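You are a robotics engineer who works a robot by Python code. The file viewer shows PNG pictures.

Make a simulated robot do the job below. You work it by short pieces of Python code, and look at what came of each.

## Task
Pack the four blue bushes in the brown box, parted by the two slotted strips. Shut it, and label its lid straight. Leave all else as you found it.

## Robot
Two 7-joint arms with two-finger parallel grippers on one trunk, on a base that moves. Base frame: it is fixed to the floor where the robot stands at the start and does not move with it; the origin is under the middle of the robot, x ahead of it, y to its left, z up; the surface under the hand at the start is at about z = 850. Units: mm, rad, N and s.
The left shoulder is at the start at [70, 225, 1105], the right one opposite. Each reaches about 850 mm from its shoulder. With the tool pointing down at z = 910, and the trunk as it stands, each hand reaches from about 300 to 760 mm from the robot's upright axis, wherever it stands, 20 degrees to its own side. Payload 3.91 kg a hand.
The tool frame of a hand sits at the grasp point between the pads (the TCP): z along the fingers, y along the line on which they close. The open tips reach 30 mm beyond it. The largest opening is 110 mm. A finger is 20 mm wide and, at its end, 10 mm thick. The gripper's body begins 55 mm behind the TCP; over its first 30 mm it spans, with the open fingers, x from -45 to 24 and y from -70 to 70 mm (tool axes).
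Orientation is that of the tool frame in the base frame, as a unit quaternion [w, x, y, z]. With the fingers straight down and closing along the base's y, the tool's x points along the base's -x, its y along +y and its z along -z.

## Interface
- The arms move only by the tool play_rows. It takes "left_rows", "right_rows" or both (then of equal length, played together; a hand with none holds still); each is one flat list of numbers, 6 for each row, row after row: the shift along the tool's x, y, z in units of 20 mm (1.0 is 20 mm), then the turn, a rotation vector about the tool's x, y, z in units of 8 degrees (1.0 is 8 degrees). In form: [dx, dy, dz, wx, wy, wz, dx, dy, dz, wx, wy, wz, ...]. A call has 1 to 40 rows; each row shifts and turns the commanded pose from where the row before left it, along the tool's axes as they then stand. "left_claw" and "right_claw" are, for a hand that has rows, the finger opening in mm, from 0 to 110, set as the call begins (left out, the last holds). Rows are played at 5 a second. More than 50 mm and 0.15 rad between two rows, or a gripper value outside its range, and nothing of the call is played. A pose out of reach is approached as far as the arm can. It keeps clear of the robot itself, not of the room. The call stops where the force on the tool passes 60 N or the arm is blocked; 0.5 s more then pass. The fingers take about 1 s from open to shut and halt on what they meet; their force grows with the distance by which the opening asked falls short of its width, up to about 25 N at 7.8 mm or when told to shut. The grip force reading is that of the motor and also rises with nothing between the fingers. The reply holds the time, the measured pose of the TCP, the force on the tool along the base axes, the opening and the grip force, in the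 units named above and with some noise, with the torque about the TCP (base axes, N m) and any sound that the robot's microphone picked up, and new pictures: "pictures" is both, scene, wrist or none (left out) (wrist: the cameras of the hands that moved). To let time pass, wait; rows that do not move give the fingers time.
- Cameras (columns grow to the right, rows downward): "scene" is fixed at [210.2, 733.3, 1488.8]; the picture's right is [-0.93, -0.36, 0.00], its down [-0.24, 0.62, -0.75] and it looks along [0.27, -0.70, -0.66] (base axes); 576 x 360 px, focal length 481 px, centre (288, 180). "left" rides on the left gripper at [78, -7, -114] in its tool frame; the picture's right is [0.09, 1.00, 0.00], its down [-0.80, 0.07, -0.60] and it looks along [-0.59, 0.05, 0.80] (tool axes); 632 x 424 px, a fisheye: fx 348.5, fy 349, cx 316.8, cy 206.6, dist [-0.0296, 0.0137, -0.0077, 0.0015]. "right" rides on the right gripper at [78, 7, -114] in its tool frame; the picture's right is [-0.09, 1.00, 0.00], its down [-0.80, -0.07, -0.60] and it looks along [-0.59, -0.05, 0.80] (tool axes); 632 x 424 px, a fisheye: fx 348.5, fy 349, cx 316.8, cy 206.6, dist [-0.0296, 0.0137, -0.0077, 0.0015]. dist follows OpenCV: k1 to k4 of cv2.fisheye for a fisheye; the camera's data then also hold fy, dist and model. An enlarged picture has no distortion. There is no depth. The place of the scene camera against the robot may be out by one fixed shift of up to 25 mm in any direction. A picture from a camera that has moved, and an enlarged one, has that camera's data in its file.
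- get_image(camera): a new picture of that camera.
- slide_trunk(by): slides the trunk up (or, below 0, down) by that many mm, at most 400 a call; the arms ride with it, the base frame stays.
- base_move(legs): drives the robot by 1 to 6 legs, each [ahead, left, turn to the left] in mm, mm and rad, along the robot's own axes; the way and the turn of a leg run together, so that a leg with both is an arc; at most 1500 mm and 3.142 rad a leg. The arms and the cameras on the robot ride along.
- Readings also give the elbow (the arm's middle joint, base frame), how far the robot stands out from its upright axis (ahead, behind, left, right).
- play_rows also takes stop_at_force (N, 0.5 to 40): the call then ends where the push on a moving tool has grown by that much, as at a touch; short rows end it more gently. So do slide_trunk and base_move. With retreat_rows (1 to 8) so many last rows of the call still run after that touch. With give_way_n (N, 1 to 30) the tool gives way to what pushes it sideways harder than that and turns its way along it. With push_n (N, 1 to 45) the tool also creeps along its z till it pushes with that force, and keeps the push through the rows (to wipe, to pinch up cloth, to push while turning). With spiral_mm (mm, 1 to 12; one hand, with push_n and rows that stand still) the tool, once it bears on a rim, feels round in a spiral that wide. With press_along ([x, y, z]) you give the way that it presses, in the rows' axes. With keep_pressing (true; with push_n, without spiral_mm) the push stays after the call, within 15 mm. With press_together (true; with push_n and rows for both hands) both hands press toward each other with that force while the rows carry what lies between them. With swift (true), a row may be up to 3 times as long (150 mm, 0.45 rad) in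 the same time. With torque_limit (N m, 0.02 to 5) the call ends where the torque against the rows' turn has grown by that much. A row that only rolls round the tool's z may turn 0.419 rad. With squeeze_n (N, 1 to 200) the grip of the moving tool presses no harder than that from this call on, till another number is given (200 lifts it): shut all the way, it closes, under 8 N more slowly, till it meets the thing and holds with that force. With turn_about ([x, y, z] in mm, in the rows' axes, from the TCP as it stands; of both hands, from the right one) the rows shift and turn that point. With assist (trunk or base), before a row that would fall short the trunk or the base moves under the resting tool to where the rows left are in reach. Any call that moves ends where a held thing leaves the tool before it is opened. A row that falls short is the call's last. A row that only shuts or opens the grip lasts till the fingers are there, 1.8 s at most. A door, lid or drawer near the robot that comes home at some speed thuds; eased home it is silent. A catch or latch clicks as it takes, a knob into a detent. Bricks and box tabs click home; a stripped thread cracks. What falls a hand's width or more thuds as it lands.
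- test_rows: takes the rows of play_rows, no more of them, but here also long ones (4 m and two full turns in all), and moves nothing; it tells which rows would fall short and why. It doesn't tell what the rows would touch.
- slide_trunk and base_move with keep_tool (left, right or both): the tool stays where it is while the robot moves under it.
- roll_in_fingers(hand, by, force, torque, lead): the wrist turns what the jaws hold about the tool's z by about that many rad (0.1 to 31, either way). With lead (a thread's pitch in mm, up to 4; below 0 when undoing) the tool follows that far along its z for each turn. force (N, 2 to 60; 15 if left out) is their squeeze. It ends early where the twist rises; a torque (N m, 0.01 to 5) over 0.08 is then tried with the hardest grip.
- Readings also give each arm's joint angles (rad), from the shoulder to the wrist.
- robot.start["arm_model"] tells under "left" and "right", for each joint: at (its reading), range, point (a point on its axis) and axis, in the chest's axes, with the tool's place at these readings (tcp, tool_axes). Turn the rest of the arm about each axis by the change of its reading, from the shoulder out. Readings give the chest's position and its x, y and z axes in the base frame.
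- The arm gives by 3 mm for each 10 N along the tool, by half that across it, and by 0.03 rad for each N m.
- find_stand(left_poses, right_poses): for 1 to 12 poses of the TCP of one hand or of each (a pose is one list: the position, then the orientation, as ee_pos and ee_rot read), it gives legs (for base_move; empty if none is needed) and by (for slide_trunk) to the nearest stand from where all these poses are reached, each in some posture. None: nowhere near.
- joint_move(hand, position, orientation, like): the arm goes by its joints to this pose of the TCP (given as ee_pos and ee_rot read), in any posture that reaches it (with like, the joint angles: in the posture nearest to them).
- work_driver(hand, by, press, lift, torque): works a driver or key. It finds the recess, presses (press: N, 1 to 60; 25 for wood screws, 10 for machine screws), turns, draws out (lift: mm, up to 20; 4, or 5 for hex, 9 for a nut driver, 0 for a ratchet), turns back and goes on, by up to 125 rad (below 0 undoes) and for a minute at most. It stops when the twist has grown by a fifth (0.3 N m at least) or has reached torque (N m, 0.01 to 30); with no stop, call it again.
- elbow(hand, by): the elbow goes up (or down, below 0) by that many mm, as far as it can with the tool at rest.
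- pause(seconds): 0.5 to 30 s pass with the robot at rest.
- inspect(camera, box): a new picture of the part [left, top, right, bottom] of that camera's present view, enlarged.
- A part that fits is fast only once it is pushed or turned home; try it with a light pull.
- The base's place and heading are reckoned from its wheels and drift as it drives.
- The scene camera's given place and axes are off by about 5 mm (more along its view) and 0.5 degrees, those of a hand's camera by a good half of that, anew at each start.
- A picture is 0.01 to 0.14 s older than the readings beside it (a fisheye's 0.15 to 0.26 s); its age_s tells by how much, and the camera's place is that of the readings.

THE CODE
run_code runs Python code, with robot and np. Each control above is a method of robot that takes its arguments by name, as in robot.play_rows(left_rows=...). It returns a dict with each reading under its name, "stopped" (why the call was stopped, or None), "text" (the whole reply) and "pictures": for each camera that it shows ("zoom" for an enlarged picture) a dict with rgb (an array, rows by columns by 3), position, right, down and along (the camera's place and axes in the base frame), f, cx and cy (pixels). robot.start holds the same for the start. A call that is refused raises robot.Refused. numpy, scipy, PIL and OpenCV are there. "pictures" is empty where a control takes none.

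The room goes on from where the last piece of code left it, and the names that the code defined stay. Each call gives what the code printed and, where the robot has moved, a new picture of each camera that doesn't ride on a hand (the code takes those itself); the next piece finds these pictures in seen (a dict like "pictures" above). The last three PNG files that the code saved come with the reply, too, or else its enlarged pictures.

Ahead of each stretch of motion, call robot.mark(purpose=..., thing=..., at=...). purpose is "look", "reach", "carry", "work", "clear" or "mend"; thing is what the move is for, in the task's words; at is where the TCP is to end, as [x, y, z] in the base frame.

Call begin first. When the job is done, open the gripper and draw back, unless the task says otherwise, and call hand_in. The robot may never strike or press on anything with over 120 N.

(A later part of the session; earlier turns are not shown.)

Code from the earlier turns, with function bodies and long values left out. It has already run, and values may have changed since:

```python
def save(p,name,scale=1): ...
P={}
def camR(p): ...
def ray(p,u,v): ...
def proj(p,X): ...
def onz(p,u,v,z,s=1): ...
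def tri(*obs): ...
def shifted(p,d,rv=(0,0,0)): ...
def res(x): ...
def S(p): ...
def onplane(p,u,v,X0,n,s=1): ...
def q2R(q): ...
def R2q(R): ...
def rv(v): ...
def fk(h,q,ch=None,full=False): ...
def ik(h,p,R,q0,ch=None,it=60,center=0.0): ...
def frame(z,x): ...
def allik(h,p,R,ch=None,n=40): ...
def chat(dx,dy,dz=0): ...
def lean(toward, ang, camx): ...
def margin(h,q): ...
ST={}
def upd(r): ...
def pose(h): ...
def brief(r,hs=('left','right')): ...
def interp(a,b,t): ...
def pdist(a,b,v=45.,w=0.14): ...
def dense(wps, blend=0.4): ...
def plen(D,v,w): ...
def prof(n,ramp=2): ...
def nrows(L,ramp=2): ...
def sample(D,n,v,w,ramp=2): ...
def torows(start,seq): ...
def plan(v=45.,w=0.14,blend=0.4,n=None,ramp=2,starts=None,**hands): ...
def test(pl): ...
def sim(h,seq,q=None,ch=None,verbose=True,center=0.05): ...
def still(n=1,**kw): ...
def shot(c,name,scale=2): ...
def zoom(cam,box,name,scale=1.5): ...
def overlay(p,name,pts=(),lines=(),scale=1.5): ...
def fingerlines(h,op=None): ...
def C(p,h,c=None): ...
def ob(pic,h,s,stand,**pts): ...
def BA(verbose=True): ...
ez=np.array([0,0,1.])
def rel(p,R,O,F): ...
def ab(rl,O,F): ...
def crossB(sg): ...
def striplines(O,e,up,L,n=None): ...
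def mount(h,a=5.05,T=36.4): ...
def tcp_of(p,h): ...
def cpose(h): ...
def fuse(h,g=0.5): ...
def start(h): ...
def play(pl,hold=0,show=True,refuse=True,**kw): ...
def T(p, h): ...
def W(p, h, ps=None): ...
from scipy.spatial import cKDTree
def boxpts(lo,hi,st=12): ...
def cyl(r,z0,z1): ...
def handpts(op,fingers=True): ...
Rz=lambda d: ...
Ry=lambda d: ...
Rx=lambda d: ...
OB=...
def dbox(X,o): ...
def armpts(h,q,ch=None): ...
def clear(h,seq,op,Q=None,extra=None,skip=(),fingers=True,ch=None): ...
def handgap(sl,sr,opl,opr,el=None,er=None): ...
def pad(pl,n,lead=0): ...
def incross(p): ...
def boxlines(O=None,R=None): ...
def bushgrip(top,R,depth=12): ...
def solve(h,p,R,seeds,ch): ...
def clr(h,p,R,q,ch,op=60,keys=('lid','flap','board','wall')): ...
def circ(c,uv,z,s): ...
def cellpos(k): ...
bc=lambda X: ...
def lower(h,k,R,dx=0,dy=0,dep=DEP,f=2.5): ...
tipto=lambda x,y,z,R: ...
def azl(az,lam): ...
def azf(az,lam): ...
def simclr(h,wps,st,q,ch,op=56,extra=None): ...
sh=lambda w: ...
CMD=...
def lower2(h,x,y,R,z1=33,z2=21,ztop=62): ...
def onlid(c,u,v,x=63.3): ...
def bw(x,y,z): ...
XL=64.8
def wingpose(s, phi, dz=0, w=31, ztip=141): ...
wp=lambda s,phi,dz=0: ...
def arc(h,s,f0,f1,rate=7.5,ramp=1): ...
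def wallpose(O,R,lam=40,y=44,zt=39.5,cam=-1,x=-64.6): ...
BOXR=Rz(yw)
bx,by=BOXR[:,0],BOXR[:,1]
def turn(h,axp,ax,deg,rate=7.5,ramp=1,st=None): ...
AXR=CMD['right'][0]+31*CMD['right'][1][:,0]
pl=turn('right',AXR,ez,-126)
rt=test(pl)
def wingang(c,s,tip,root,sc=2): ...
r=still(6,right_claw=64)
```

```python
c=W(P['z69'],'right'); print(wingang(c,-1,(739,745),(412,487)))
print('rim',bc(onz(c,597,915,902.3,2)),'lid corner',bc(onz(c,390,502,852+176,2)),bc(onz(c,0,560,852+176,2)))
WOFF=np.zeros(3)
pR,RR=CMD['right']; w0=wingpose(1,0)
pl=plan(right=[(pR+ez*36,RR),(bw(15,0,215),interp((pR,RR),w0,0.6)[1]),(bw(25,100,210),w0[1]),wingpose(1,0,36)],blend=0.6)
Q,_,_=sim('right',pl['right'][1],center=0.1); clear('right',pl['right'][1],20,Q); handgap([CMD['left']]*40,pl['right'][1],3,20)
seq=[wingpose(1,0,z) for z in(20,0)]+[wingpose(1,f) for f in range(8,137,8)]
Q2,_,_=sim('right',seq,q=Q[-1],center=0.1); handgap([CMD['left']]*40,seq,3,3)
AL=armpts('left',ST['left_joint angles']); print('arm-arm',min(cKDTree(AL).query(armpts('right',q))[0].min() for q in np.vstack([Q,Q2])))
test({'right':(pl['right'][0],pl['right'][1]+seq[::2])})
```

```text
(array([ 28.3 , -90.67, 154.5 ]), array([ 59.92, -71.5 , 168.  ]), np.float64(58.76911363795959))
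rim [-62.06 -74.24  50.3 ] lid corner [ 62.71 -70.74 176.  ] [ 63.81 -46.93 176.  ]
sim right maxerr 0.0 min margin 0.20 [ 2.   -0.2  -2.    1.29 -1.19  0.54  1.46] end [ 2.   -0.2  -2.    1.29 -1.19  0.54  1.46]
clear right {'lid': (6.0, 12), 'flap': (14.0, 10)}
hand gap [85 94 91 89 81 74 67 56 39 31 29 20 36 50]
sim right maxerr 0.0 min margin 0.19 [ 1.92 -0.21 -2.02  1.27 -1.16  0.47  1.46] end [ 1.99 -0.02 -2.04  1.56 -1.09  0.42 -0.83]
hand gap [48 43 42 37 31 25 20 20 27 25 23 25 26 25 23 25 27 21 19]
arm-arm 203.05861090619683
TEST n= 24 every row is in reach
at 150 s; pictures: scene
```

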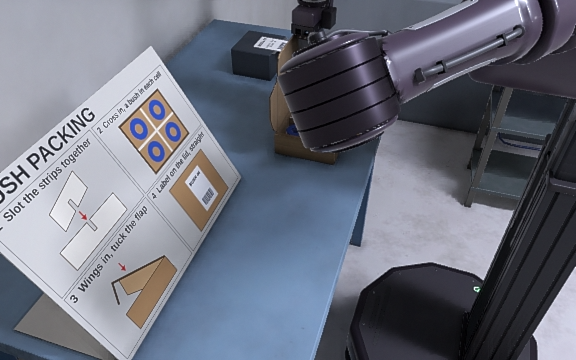

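```python
shot('scene','s.png',2); shot('right','r.png',1.5); shot('left','l.png',1.5)
print(CMD)
```

```text
{'left': (array([383.15, -25.33, 914.59]), array([[ 0.03, -1.  ,  0.03],
       [-0.77, -0.04, -0.64],
       [ 0.64, -0.  , -0.77]])), 'right': (array([ 485.44, -150.82, 1023.14]), array([[ 1.  , -0.08,  0.  ],
       [-0.08, -1.  ,  0.  ],
       [ 0.  , -0.  , -1.  ]]))}
at 150 s; pictures: s.png.png, r.png.png, l.png.png
```

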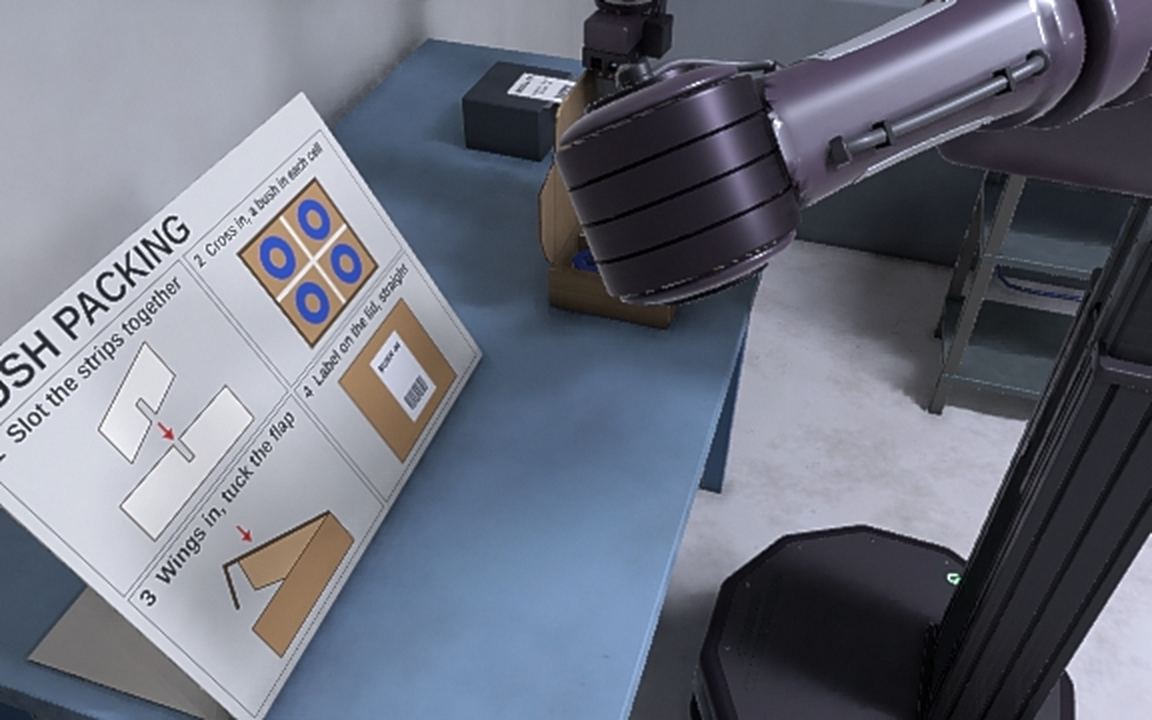

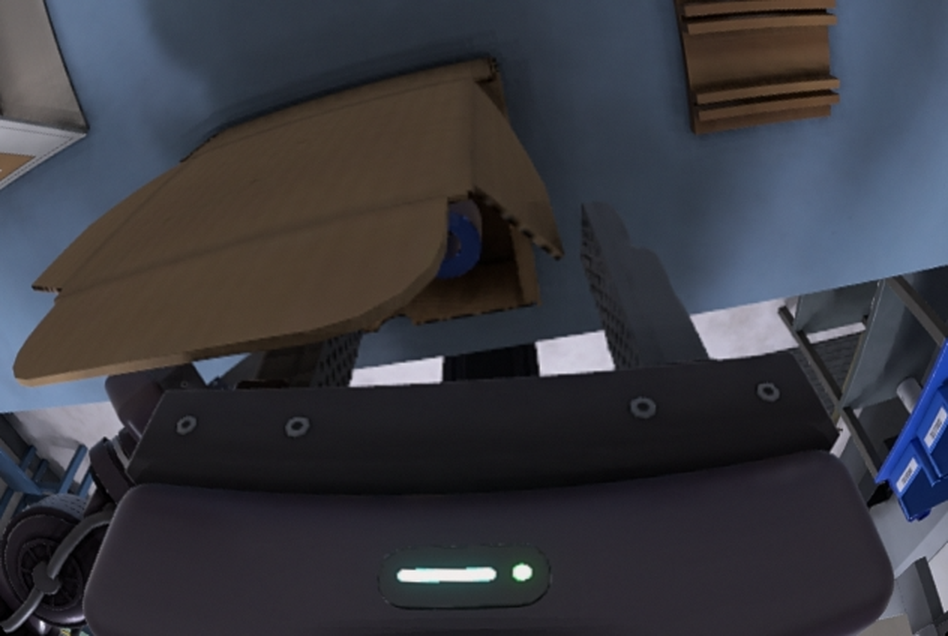

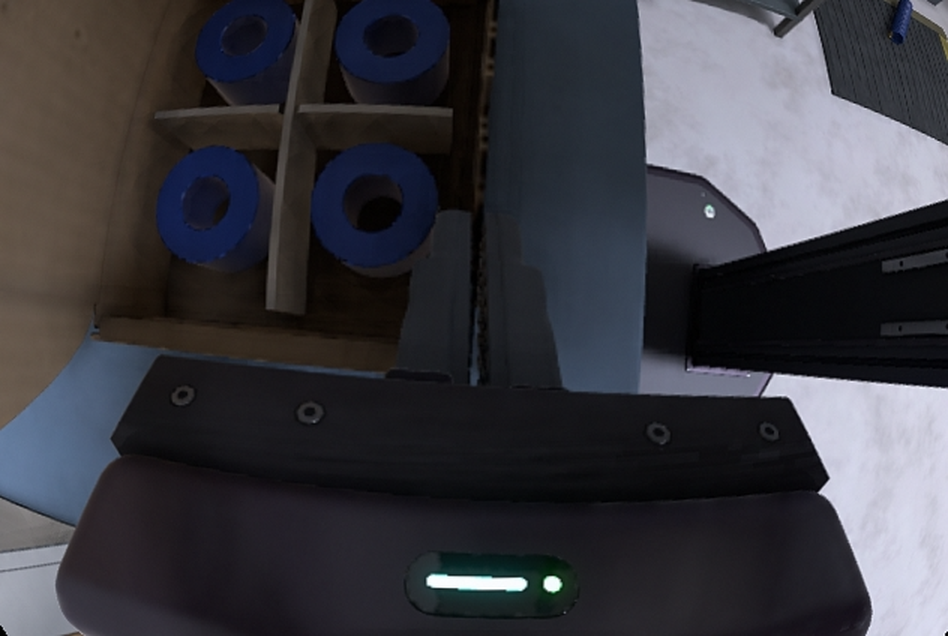

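```python
for h,(s,q) in pl.items():
    print(h,'start',s[0],bc(s[0]))
    for p,R in q: print(np.round(bc(p),1),'az %.0f'%np.degrees(np.arctan2(R[1,0],R[0,0])),np.round(R[:,2],2))
print(OB.keys())
```

```text
right start [ 485.44 -150.82 1023.14] [ 32.74 -66.25 171.14]
[ 32.7 -66.3 185.6] az -4 [ 0.  0. -1.]
[ 31.6 -62.  207.5] az -8 [ 0.  0. -1.]
[ 28.8 -51.7 208.9] az -15 [ 0.  0. -1.]
[ 26.1 -41.4 210.1] az -23 [ 0.  0. -1.]
[ 23.3 -31.2 211.3] az -31 [ 0.  0. -1.]
[ 20.8 -20.5 212.4] az -39 [ 0.  0. -1.]
[ 19.   -7.5 213.2] az -46 [ 0.  0. -1.]
[ 18.3   7.9 213.5] az -54 [ 0.  0. -1.]
[ 18.5  25.8 213.3] az -62 [ 0.  0. -1.]
[ 19.8  46.3 212.6] az -70 [ 0.  0. -1.]
[ 21.9  69.1 211.5] az -77 [ 0.  0. -1.]
[ 25.5  92.4 210.3] az -85 [ 0.  0. -1.]
[ 50.4 101.9 208.1] az -88 [ 0.  0. -1.]
[ 64.8 103.  207. ] az -88 [ 0.  0. -1.]
dict_keys(['lid', 'flap', 'box', 'rack', 'disp', 'label', 'table', 'board', 'wall'])
at 150 s; pictures: none, as the robot has not moved
```

```python
c=W(P['r.png'],'right')
L=[[bw(XL,-72,176),bw(XL,72,176)],[bw(XL,72,169.5),bw(XL,112,154.5),bw(XL,112,104)],[bw(XL,-50,219),bw(XL,50,219)],[bw(XL,67.5,176),bw(XL,67.5,200)],[bw(XL,-67.5,176),bw(XL,-67.5,200)],[bw(66,-85,50.3),bw(66,85,50.3)],[bw(XL,72,50.3),bw(XL,72,176)],[bw(XL,-72,50.3),bw(XL,-72,176)]]
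overlay(c,'o',lines=L,scale=2)
print(bc(onz(c,35,288,852+154.5,1.5)),bc(onz(c,57,292,852+169.5,1.5)))
```

```text
[ 62.52 112.33 154.5 ] [ 63.54  78.4  169.5 ]
at 150 s; pictures: o.png
```

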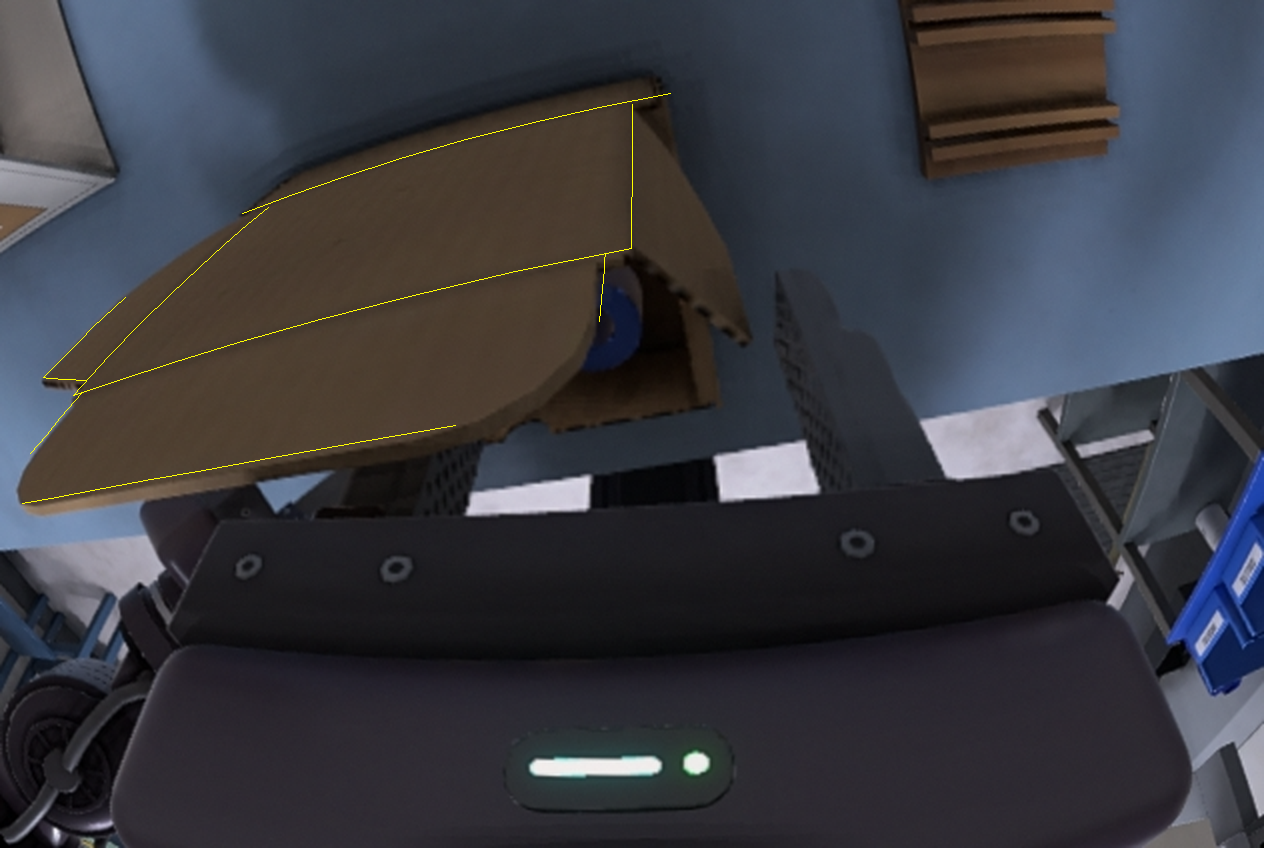

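```python
s0,q0=pl['right']
wps=q0[2:-1]
def wpz(s,phi,dz,dx=-0.8):
    p,R=wingpose(s,phi,dz); return p+bx*dx,R
up=(CMD['right'][0]+ez*36,CMD['right'][1])
p1=plan(right=[up],v=25,ramp=1)
seq=q0[2:-1]+[wpz(1,0,35),wpz(1,0,20),wpz(1,0,6),wpz(1,0,0)]
p2={'right':(up,[interp(up,q0[1],0.9)]+seq)}
full={'right':(CMD['right'],p1['right'][1]+p2['right'][1])}
test(full)
clear('right',full['right'][1][3:],20,skip=('lid',))
handgap([CMD['left']]*len(full['right'][1]),full['right'][1],3,20)
print(len(p1['right'][1]))
```

```text
TEST n= 19 every row is in reach
clear right {'flap': (8.0, 15)}
hand gap [83 91 95 94 91 89 81 74 67 56 39 31 29 20 36 49 47 44 43]
3
at 150 s; pictures: scene
```

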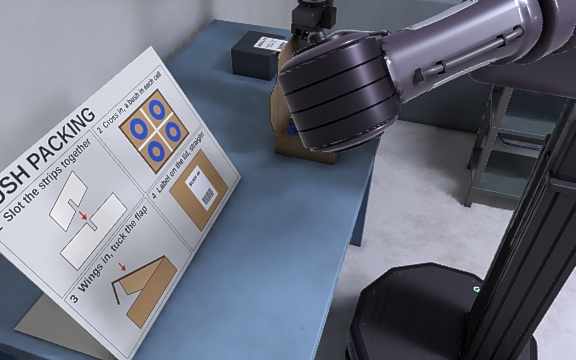

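```python
robot.mark(purpose='clear',thing='right wing of the box lid',at=[float(x) for x in up[0]])
r=play(p1,refuse=False)
robot.mark(purpose='reach',thing='left wing of the box lid',at=[float(x) for x in seq[-1][0]])
r=play(p2,hold=1,right_claw=20)
shot('right','r',2); shot('left','l',1.5)
```

```text
t 151.1 stopped None
  right [ 486.5 -151.2 1057.7] z [-0.  0. -1.] x [ 1.   -0.08 -0.  ] F [0.2, 0.1, 0.4] T [0.03, 0.03, -0.02] open 64.0 0.0 
     q [ 2.02  0.38 -1.96  1.85 -1.25  0.34 -0.05] elb [375.8, -411.7, 1398.9]
  >> right joints allow a turn about the tool's z of: [3.142, -3.142]
  err right [ 1.06 -0.38 -1.44] [1.29 1.83 1.09] [ 0.13  0.16 -0.2 ]
t 154.7 stopped None
  right [ 510.5   20.4 1021.2] z [ 0. -0. -1.] x [ 0.04 -1.    0.  ] F [-0.2, 0.7, 0.6] T [0.0, -0.03, 0.02] open 19.8 0.1 
     q [ 1.91 -0.2  -2.    1.29 -1.18  0.45  1.47] elb [389.3, -240.1, 1370.2]
  >> right joints allow a turn about the tool's z of: [1.571, -1.745]
  err right [ 0.8   0.82 -1.8 ] [-1.61  1.1   0.55] [ 0.   0.  -0.1]
at 155 s; pictures: scene, r.png, l.png
```

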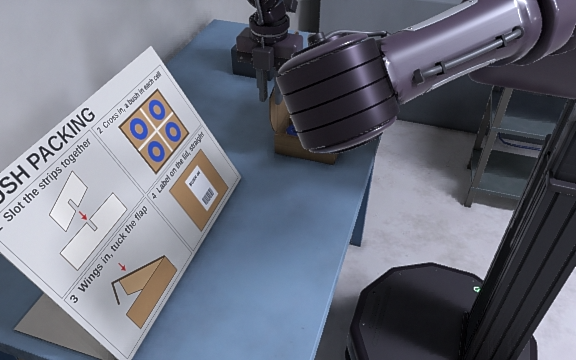

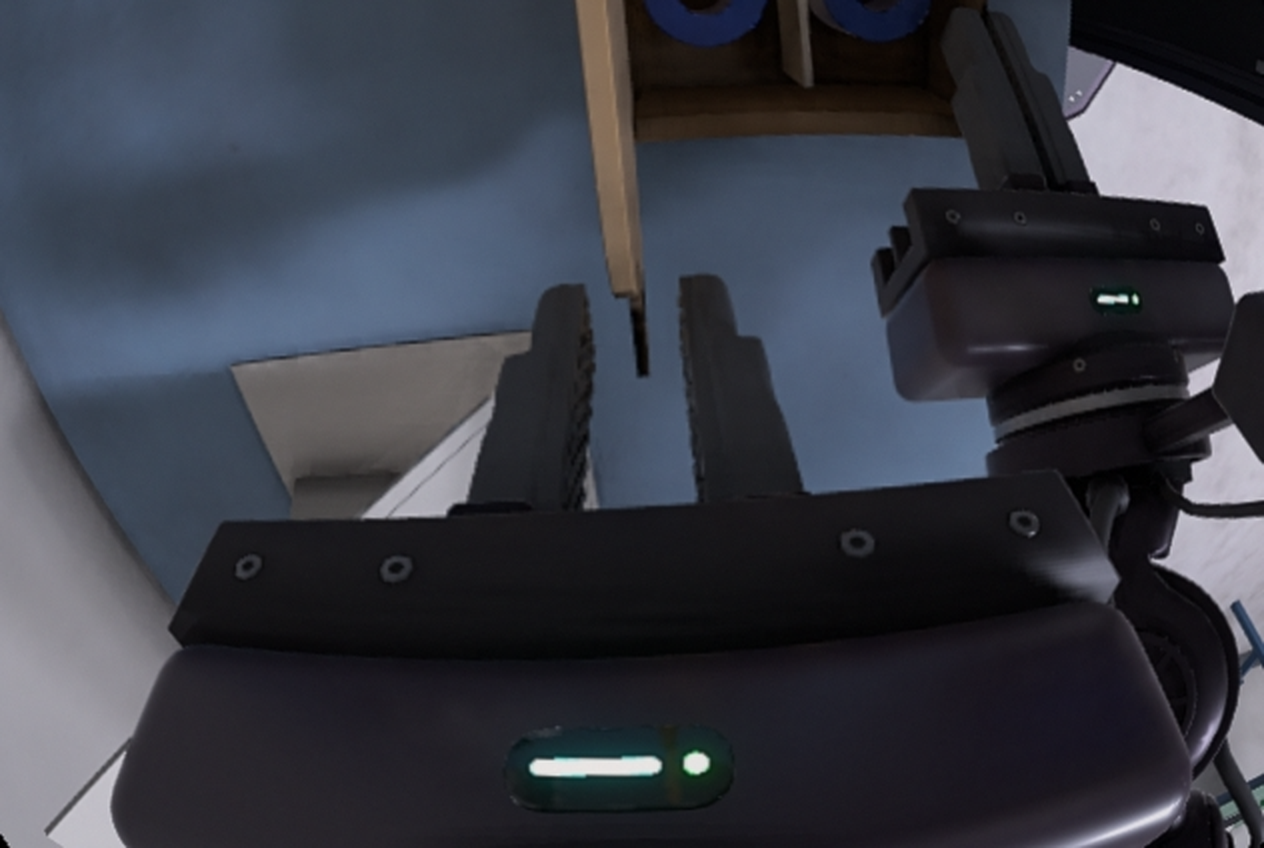

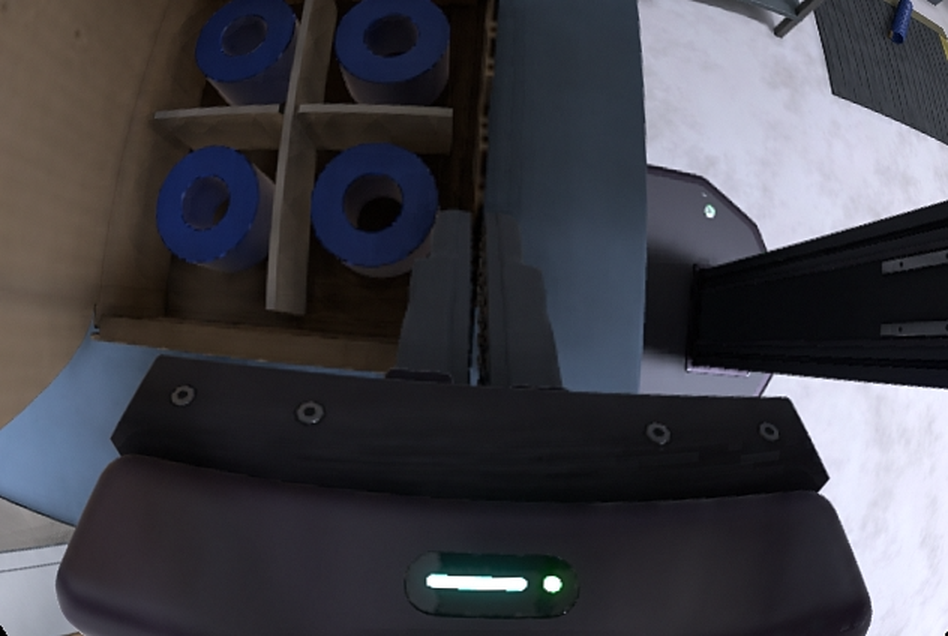

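```python
c=W(P['r'],'right'); p,R=CMD['right']
tip=onz(c,643,376,852+154.5,2); print('tip tool',R.T@(tip-p),bc(tip))
fc=onz(c,623,296,852+200,2); print('flap corner',R.T@(fc-p),bc(fc))
AX=p+31*R[:,0]; print(bc(AX))
for deg in(125,132,138):
    pf=turn('right',AX,ez,deg)
    test(pf); s=pf['right'][1]
    Q,_,_=sim('right',s,center=0.1)
    clear('right',s,3,Q,skip=())
    handgap([CMD['left']]*len(s),s,3,3)
```

```text
tip tool [-7.68  0.91 16.31] [ 62.99 110.98 154.5 ]
flap corner [ 35.92   1.05 -29.19] [ 62.81  67.37 200.  ]
[ 63.87  72.29 170.81]
TEST n= 18 every row is in reach
sim right maxerr 0.0 min margin 0.20 [ 1.91 -0.2  -2.    1.29 -1.17  0.46  1.4 ] end [ 1.98 -0.03 -2.03  1.57 -1.1   0.41 -0.63]
clear right {'lid': (-3.0, 1), 'flap': (2.0, 17)}
hand gap [42 40 34 29 23 19 19 25 25 23 23 25 25 23 22 25 25 22]
TEST n= 19 every row is in reach
sim right maxerr 0.0 min margin 0.20 [ 1.91 -0.2  -2.    1.29 -1.17  0.46  1.4 ] end [ 1.98 -0.02 -2.03  1.56 -1.1   0.41 -0.76]
clear right {'lid': (-3.0, 1), 'flap': (-1.0, 18)}
hand gap [42 40 34 29 23 19 19 25 25 23 23 25 26 23 22 25 25 20 18]
TEST n= 20 every row is in reach
sim right maxerr 0.0 min margin 0.20 [ 1.91 -0.2  -2.    1.29 -1.17  0.46  1.4 ] end [ 1.98 -0.02 -2.03  1.56 -1.1   0.41 -0.87]
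clear right {'lid': (-3.0, 1), 'flap': (-3.0, 18)}
hand gap [42 40 34 29 24 19 19 24 25 23 23 25 25 23 22 24 26 21 18 19]
at 155 s; pictures: scene
```

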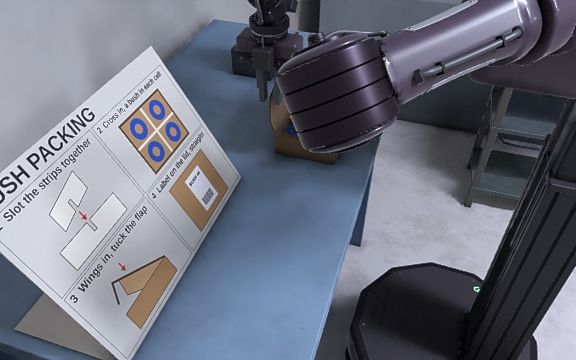

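```python
robot.mark(purpose='work',thing='left wing of the box lid',at=[float(x) for x in turn('right',AX,ez,132)['right'][1][-1][0]])
still(1,right_claw=1.5)
AX=AX+0.3*R[:,1]
pf=turn('right',AX,ez,132,rate=7.8)
r=play(pf,hold=2,refuse=False,stop_at_force=None) if False else play(pf,hold=2,refuse=False)
print(ST['left_ft_force'],ST['left_ft_torque'])
shot('right','r',2); shot('left','l',1.5)
```

```text
t 155.5 stopped None
  right [ 511.    19.8 1023.9] z [ 0. -0. -1.] x [ 0.04 -1.    0.  ] F [-1.1, 0.4, -0.2] T [0.01, 0.01, -0.01] open 2.0 24.7 
     q [ 1.91 -0.2  -2.    1.28 -1.18  0.45  1.46] elb [389.3, -240.1, 1370.2]
  >> right joints allow a turn about the tool's z of: [1.571, -1.745]
t 159.6 stopped None
  right [ 488.8  -32.1 1021.7] z [-0.    0.01 -1.  ] x [0.72 0.7  0.  ] F [0.8, 3.0, 1.3] T [0.05, -0.15, -0.06] open 2.0 25.1 
     q [ 2.18 -0.13 -2.25  1.63 -0.77  0.55 -0.56] elb [362.7, -267.3, 1441.5]
  >> right joints allow a turn about the tool's z of: [3.84, -1.222]
  err right [ 0.65  0.46 -1.11] [0.84 1.12 0.97] [ 0.37  0.02 -0.17]
[-1.1, -3.2, 1.9] [-0.02, 0.01, -0.1]
at 160 s; pictures: scene, r.png, l.png
```

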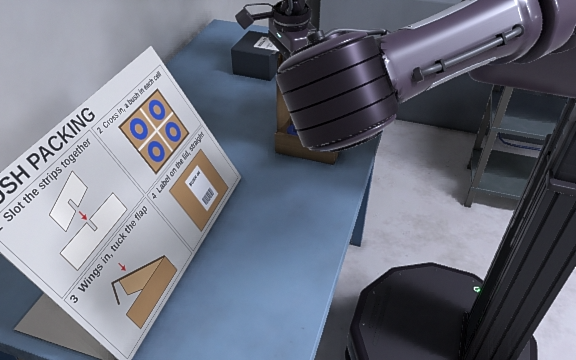

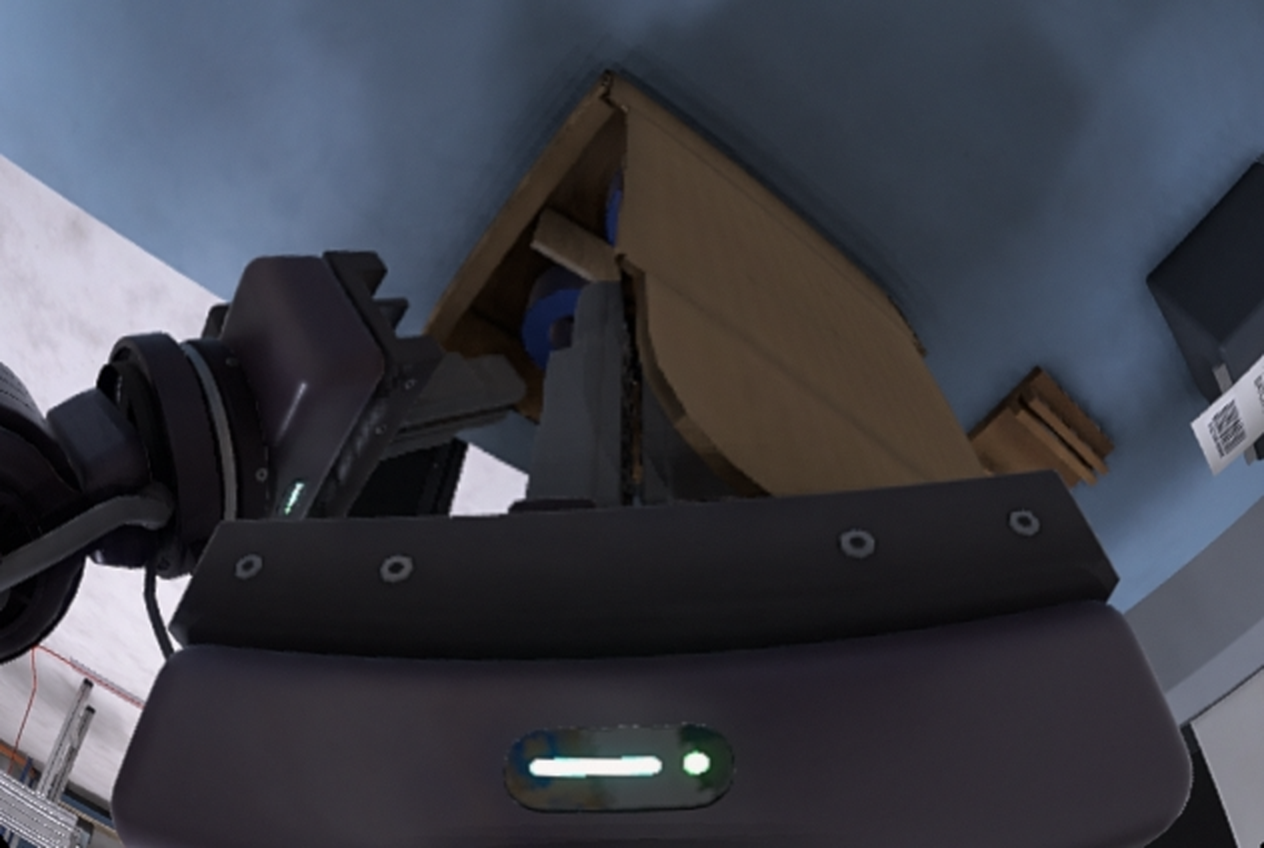

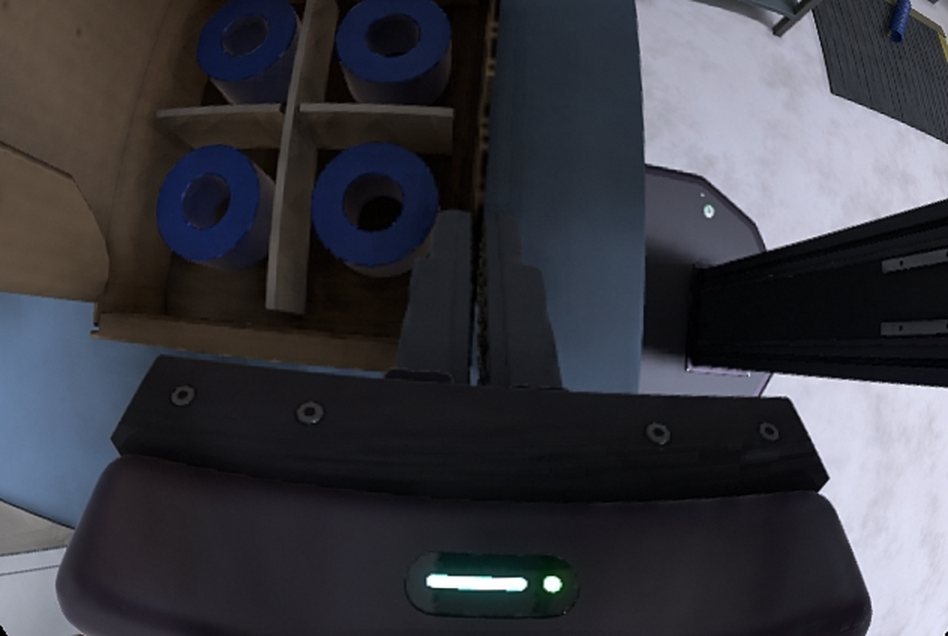

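```python
pb=turn('right',AX,ez,-60,rate=7.8)
robot.mark(purpose='clear',thing='left wing of the box lid',at=[float(x) for x in pb['right'][1][-1][0]])
r=play(pb,hold=0,refuse=False)
r=still(2,right_claw=24)
shot('right','r',2); shot('left','l',1.5)
```

```text
t 161.9 stopped None
  right [ 481.    -0.9 1021.2] z [ 0.01  0.   -1.  ] x [ 0.96 -0.27  0.01] F [1.1, -1.3, 1.5] T [-0.06, -0.26, -0.01] open 1.8 25.9 
     q [ 2.   -0.13 -2.05  1.52 -1.06  0.45  0.37] elb [383.7, -261.8, 1399.8]
  >> right joints allow a turn about the tool's z of: [2.793, -1.745]
  err right [ 0.23  1.55 -1.61] [0.68 0.25 1.2 ] [ 0.05 -0.48 -0.2 ]
t 162.8 stopped None
  right [ 481.    -3.3 1022. ] z [-0.  0. -1.] x [ 0.96 -0.28 -0.  ] F [-0.7, -0.2, 0.9] T [0.01, -0.01, 0.02] open 23.9 0.1 
     q [ 2.02 -0.13 -2.07  1.52 -1.03  0.47  0.37] elb [385.7, -258.9, 1399.4]
  >> right joints allow a turn about the tool's z of: [2.793, -1.745]
at 163 s; pictures: scene, r.png, l.png
```

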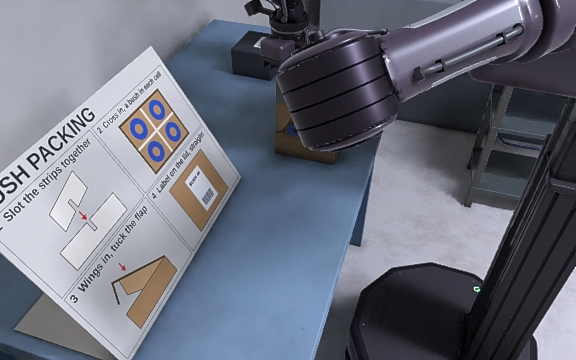

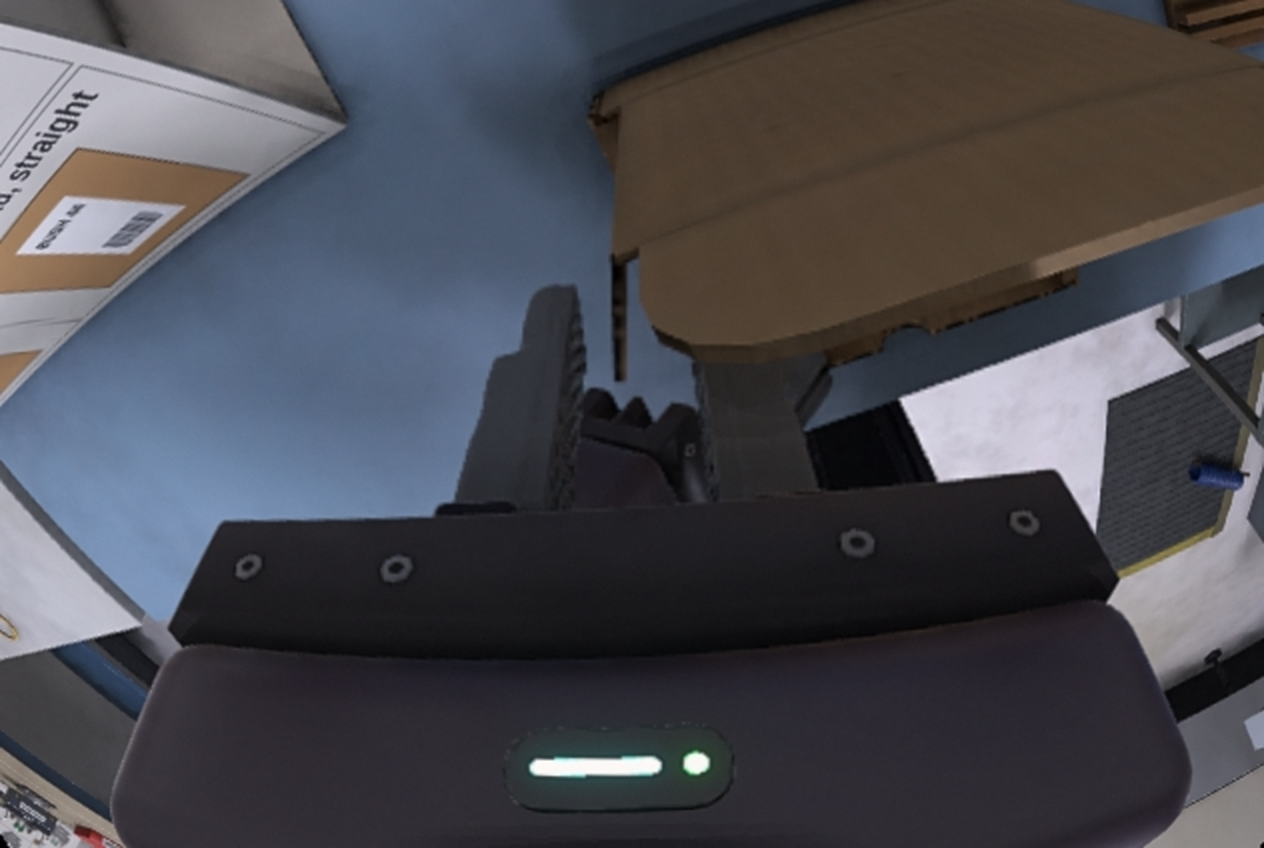

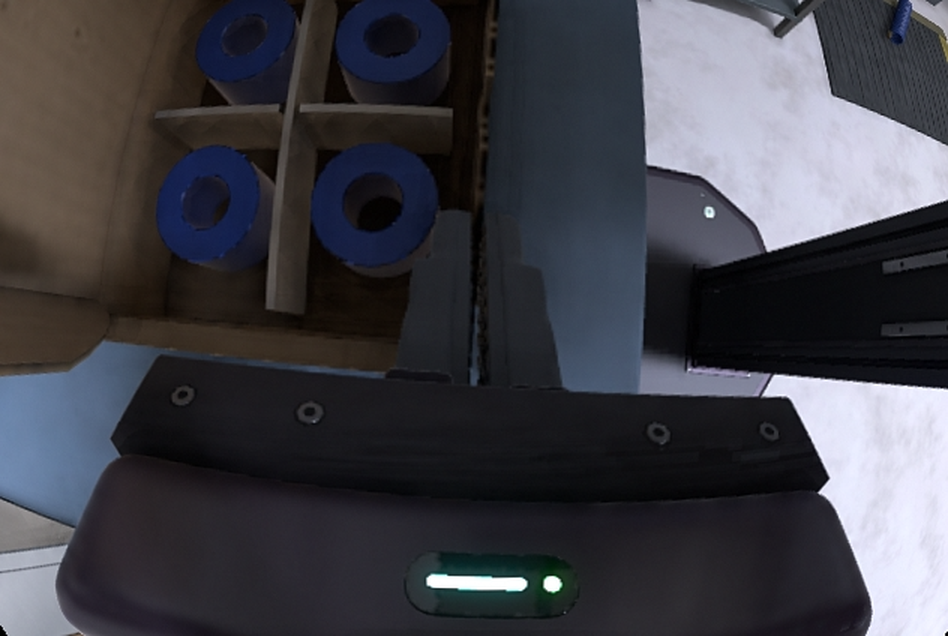

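```python
fuse('right',0.3)
c=W(P['r'],'right'); print(wingang(c,1,(620.5,380),(618,262)))
p,R=CMD['right']; print(bc(p),np.degrees(np.arctan2(R[1,0],R[0,0])))
z=zoom('right',[250,100,400,200],'z',1.5)
```

```text
(array([ 27.85,  88.42, 154.5 ]), array([ 60.18,  74.55, 168.  ]), np.float64(66.7892968925525))
[ 34.39  81.83 170.67] -15.743930404725338
at 163 s; pictures: z.png
```

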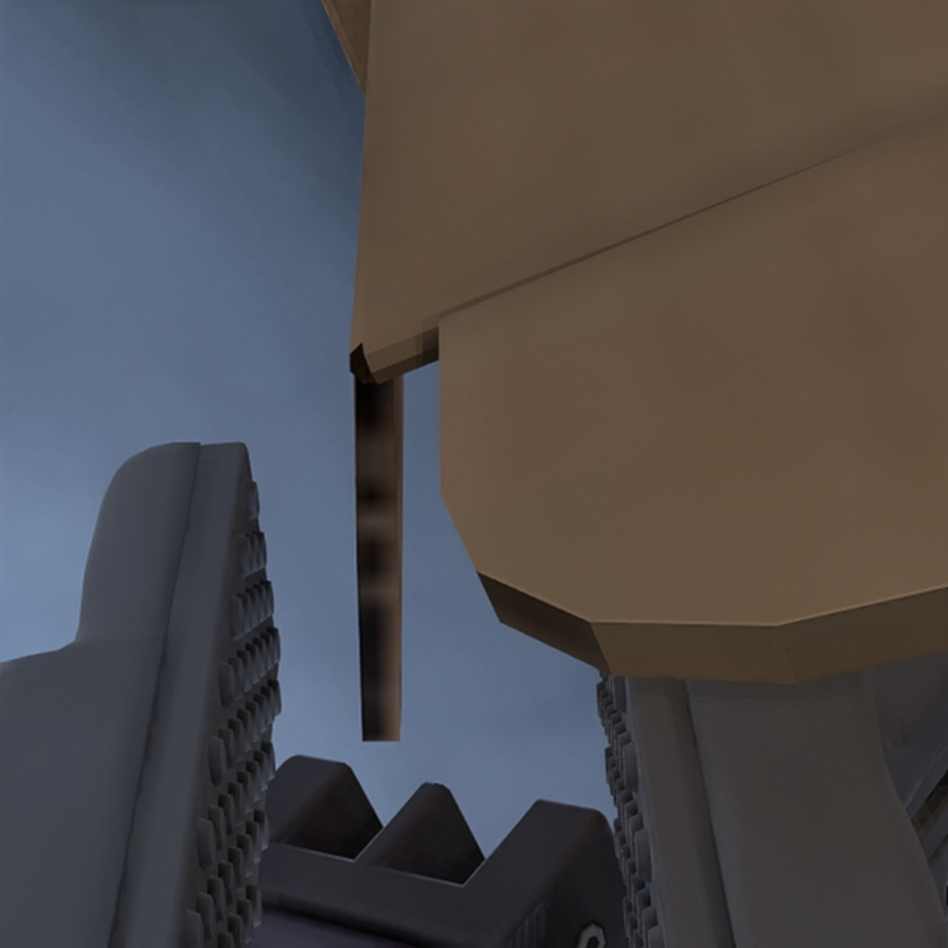

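```python
XLr=63.6  # lid mid-plane as the right hand sees it
def flappose(lam,cam,y0=-25,t0=23,psi=0,back=0):
    R=lean(-by,lam,cam*by); p=bw(XLr,y0,176+t0)-(30+back)*R[:,2]
    A=bw(XLr,0,176); M=rv(-by*np.radians(psi))
    return A+M@(p-A),M@R
print(bc(flappose(30,1,psi=90)[0]),flappose(30,1,psi=90)[1][:,2])
print(robot.start['arm_model']['right'] if False else [ (np.round(j['range'],2)) for j in robot.start['arm_model']['right']['joints']] if 'joints' in robot.start['arm_model']['right'] else robot.start['arm_model']['right'].keys())
for lam in(0,20,35,50):
  for cam in(1,-1):
    a=CMD['right']; f0=flappose(lam,cam)
    hi=(a[0]+ez*90,a[1])
    pl=plan(right=[hi,flappose(lam,cam,back=45),f0],v=45,w=0.14)
    s=pl['right'][1]+[flappose(lam,cam,psi=x) for x in np.linspace(0,104,14)]
    print(lam,cam,len(pl['right'][1]),end=' ')
    Q,_,_=sim('right',s,center=0.1)
```

```text
[ 14.62 -40.   176.  ] [ 0.84  0.54 -0.  ]
dict_keys(['at', 'range', 'point', 'axis', 'slides', 'tcp', 'tool_axes'])
0 1 18 sim right maxerr 231.3 min margin 0.00 [ 2.19 -0.4  -2.27  2.23 -1.47 -0.69 -0.41] end [ 1.91 -0.4  -2.57  1.86 -1.47 -1.19 -0.51]
0 -1 14 sim right maxerr 231.3 min margin 0.00 [ 2.19 -0.4  -2.27  2.23 -1.47 -0.69  2.73] end [ 1.91 -0.4  -2.57  1.86 -1.47 -1.19  2.63]
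20 1 19 sim right maxerr 50.9 min margin 0.00 [ 1.84  0.57 -2.57  2.39  0.64 -1.15 -3.  ] end [ 1.68 -0.03 -2.57  2.05 -0.8  -2.01 -1.45]
20 -1 14 sim right maxerr 0.1 min margin 0.01 [ 1.81  0.58 -2.55  2.39  0.67 -1.15  0.09] end [ 0.42  0.68 -1.68  1.95  1.25 -0.01 -1.24]
35 1 19 sim right maxerr 207.5 min margin 0.00 [ 1.86  0.82 -2.57  2.36  0.49 -0.67 -3.  ] end [ 1.72 -0.05 -2.57  2.07 -1.27 -2.01 -1.04]
35 -1 15 sim right maxerr 0.0 min margin 0.13 [ 1.17  1.12 -1.7   2.39 -0.05 -0.6   0.11] end [ 0.51  0.88 -1.66  2.01  0.96  0.1  -1.08]
50 1 19 sim right maxerr 212.9 min margin 0.00 [ 1.58  1.14 -2.18  2.27  0.15 -0.16 -3.  ] end [ 1.22  0.5  -2.57  1.21  1.47  0.23 -3.  ]
50 -1 16 sim right maxerr 0.0 min margin 0.24 [ 1.02  1.21 -1.55  2.27 -0.06 -0.16  0.04] end [ 0.57  1.01 -1.56  2.    0.64  0.28 -0.95]
at 163 s; pictures: none, as the robot has not moved
```

```python
print(robot.start['arm_model']['right']['range']); print(robot.start['arm_model']['left']['range']); print(ST['left_joint angles'],ST['right_joint angles'])
HZ=50.3
def lidfr(al):
    a=np.radians(al); return BOXR@np.array([-np.cos(a),0,np.sin(a)]),BOXR@np.array([np.sin(a),0,np.cos(a)])
def corner(sg,al,sig,dl,cam,op=30,yf=71.6,sc=101,gap=0.,xl=None):
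    # front finger's inner tip corner on the wing at |y|=yf, s=sc; rear finger just on the lid's back (+gap)
    es,en=lidfr(al); ey=sg*by; s_,d_=np.radians(sig),np.radians(dl)
    z0=-ey*np.cos(s_)-en*np.sin(s_); u=-en*np.cos(s_)+ey*np.sin(s_)
    z=z0*np.cos(d_)-es*np.sin(d_); xs=es*np.cos(d_)+z0*np.sin(d_)
    R=frame(z,cam*xs)
    ft=30*z+u*op/2+10*xs; rt=30*z-u*op/2+10*xs   # leading tip corners
    H=bw(XL if xl is None else xl,0,HZ)
    p=H+ey*(yf-ft@ey)+es*(sc-ft@es)+en*(1.5+gap-rt@en)
    return p,R
def cpath(sg,dl0,dl1,cam,s0=15,s1=35,al1=24):
    out=[]
    for al in np.linspace(90,al1,12):
        t=(90-al)/(90-al1); out.append(corner(sg,al,s0+(s1-s0)*t,dl0+(dl1-dl0)*t,cam))
    return out
lam=45
a=CMD['right']; pl=plan(right=[(a[0]+ez*90,a[1]),flappose(lam,-1,back=45),flappose(lam,-1)])
s=pl['right'][1]+[flappose(lam,-1,psi=x) for x in np.linspace(0,104,14)]+[flappose(lam,-1,psi=x) for x in np.linspace(104,55,7)]+[flappose(lam,-1,psi=55,back=40)]
Q,_,_=sim('right',s,center=0.1); qF=Q[-1]; pF=s[-1]
for cam in(1,-1):
  for dl0,dl1 in((15,0),(30,0),(30,30),(45,20),(45,45),(60,30)):
    cp=cpath(-1,dl0,dl1,cam)
    pl=plan(right=[cp[0]],starts={'right':pF})
    print('R',cam,dl0,dl1,len(pl['right'][1]),end=' ')
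    Q,_,_=sim('right',pl['right'][1]+cp,q=qF,center=0.1)
for cam in(1,-1):
  for dl0,dl1 in((15,0),(30,0),(30,30),(45,20),(45,45),(60,30)):
    cp=cpath(1,dl0,dl1,cam)
    pl=plan(left=[cp[0]])
    print('L',cam,dl0,dl1,len(pl['left'][1]),end=' ')
    Q,_,_=sim('left',pl['left'][1]+cp,center=0.1)
```

```text
[[-1.15192, 2.96706], [-0.40143, 2.56563], [-2.56563, 2.56563], [0.03491, 2.51327], [-1.46608, 1.46608], [-2.00713, 2.00713], [-3.00197, 3.00197]]
[[-1.15192, 2.96706], [-0.40143, 2.56563], [-2.56563, 2.56563], [0.03491, 2.51327], [-1.46608, 1.46608], [-2.00713, 2.00713], [-3.00197, 3.00197]]
[1.52, 1.0, -2.173, 2.176, -0.412, -0.021, -2.149] [2.016, -0.131, -2.066, 1.517, -1.03, 0.469, 0.372]
sim right maxerr 0.0 min margin 0.09 [ 0.76  1.35 -1.24  2.42 -0.16 -0.24  0.07] end [ 0.76  1.35 -1.24  2.42 -0.16 -0.24  0.07]
R 1 15 0 20 sim right maxerr 77.9 min margin 0.00 [ 1.71  0.81 -2.45  1.72  0.03  0.91 -3.  ] end [ 1.75  0.63 -2.57  1.67  0.21  0.82 -3.  ]
R 1 30 0 21 sim right maxerr 77.9 min margin 0.00 [ 1.76  0.83 -2.49  1.78  0.03  0.82 -3.  ] end [ 1.75  0.63 -2.57  1.67  0.21  0.82 -3.  ]
R 1 30 30 21 sim right maxerr 93.0 min margin 0.00 [ 1.77  1.05 -2.27  2.05 -0.33  0.37 -3.  ] end [ 2.    0.75 -2.57  2.22 -0.1  -0.09 -3.  ]
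R 1 45 20 21 sim right maxerr 98.5 min margin 0.00 [ 1.77  1.04 -2.28  2.04 -0.32  0.39 -3.  ] end [ 1.96  0.72 -2.57  2.07 -0.05  0.21 -3.  ]
R 1 45 45 21 sim right maxerr 77.3 min margin 0.00 [ 1.46  1.16 -1.84  2.22 -0.59 -0.04 -3.  ] end [ 1.97  0.72 -2.57  2.36 -0.1  -0.53 -3.  ]
R 1 60 30 22 sim right maxerr 93.0 min margin 0.00 [ 1.62  1.13 -2.03  2.18 -0.5   0.08 -3.  ] end [ 2.    0.75 -2.57  2.22 -0.1  -0.09 -3.  ]
R -1 15 0 11 sim right maxerr 0.0 min margin 0.12 [ 0.77  1.34 -1.22  2.4  -0.2  -0.19  0.11] end [ 1.14  0.96 -1.59  1.74 -0.8   0.63 -0.58]
R -1 30 0 10 sim right maxerr 0.0 min margin 0.11 [ 0.78  1.34 -1.22  2.4  -0.22 -0.2   0.12] end [ 1.11  0.96 -1.55  1.74 -0.82  0.62 -0.59]
R -1 30 30 10 sim right maxerr 0.0 min margin 0.11 [ 0.78  1.34 -1.22  2.4  -0.22 -0.2   0.12] end [ 0.9   1.23 -1.45  2.2  -0.48 -0.04 -0.48]
R -1 45 20 10 sim right maxerr 0.0 min margin 0.11 [ 0.78  1.34 -1.22  2.4  -0.23 -0.22  0.12] end [ 0.98  1.17 -1.47  2.07 -0.6   0.19 -0.48]
R -1 45 45 10 sim right maxerr 0.0 min margin 0.11 [ 0.78  1.34 -1.22  2.4  -0.23 -0.22  0.12] end [ 0.84  1.26 -1.55  2.34 -0.23 -0.41 -0.58]
R -1 60 30 10 sim right maxerr 0.0 min margin 0.11 [ 0.78  1.33 -1.22  2.41 -0.24 -0.24  0.13] end [ 0.99  1.23 -1.55  2.2  -0.46 -0.04 -0.47]
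L 1 15 0 7 sim left maxerr 81.3 min margin 0.00 [ 1.73  0.89 -2.47  1.79  0.03  0.83 -3.  ] end [ 1.78  0.69 -2.57  1.76  0.16  0.72 -3.  ]
L 1 30 0 6 sim left maxerr 81.3 min margin 0.00 [ 1.65  1.   -2.28  1.85 -0.19  0.75 -3.  ] end [ 1.78  0.69 -2.57  1.76  0.16  0.72 -3.  ]
L 1 30 30 6 sim left maxerr 86.1 min margin 0.00 [ 1.69  1.15 -2.18  2.11 -0.38  0.28 -3.  ] end [ 1.99  0.81 -2.57  2.27 -0.12 -0.18 -3.  ]
L 1 45 20 6 sim left maxerr 93.5 min margin 0.00 [ 1.7   1.14 -2.2   2.1  -0.37  0.31 -3.  ] end [ 1.97  0.79 -2.57  2.14 -0.08  0.11 -3.  ]
L 1 45 45 6 sim left maxerr 68.9 min margin 0.00 [ 1.88  1.11 -2.41  2.33 -0.29 -0.2  -3.  ] end [ 1.94  0.76 -2.57  2.4  -0.1  -0.63 -3.  ]
L 1 60 30 6 sim left maxerr 86.1 min margin 0.00 [ 1.99  1.05 -2.56  2.26 -0.18 -0.01 -3.  ] end [ 1.99  0.81 -2.57  2.27 -0.12 -0.18 -3.  ]
L -1 15 0 24 sim left maxerr 0.0 min margin 0.36 [ 1.44  1.01 -2.06  2.15 -0.49 -0.01 -2.12] end [ 1.03  1.04 -1.49  1.82 -0.77  0.56 -0.54]
L -1 30 0 24 sim left maxerr 0.0 min margin 0.36 [ 1.44  1.01 -2.06  2.15 -0.48 -0.01 -2.12] end [ 1.03  1.04 -1.49  1.82 -0.77  0.56 -0.54]
L -1 30 30 24 sim left maxerr 0.0 min margin 0.26 [ 0.85  1.27 -1.44  2.25 -0.43 -0.12 -0.45] end [ 0.85  1.27 -1.44  2.25 -0.43 -0.12 -0.45]
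L -1 45 20 24 sim left maxerr 0.0 min margin 0.36 [ 1.44  1.01 -2.06  2.16 -0.48 -0.02 -2.12] end [ 0.95  1.23 -1.47  2.13 -0.53  0.12 -0.44]
L -1 45 45 24 sim left maxerr 0.0 min margin 0.13 [ 0.81  1.28 -1.57  2.39 -0.15 -0.5  -0.58] end [ 0.81  1.28 -1.57  2.39 -0.15 -0.5  -0.58]
L -1 60 30 23 sim left maxerr 0.0 min margin 0.25 [ 1.03  1.27 -1.58  2.26 -0.45 -0.1  -0.3 ] end [ 0.97  1.28 -1.57  2.25 -0.39 -0.12 -0.44]
at 163 s; pictures: none, as the robot has not moved
```

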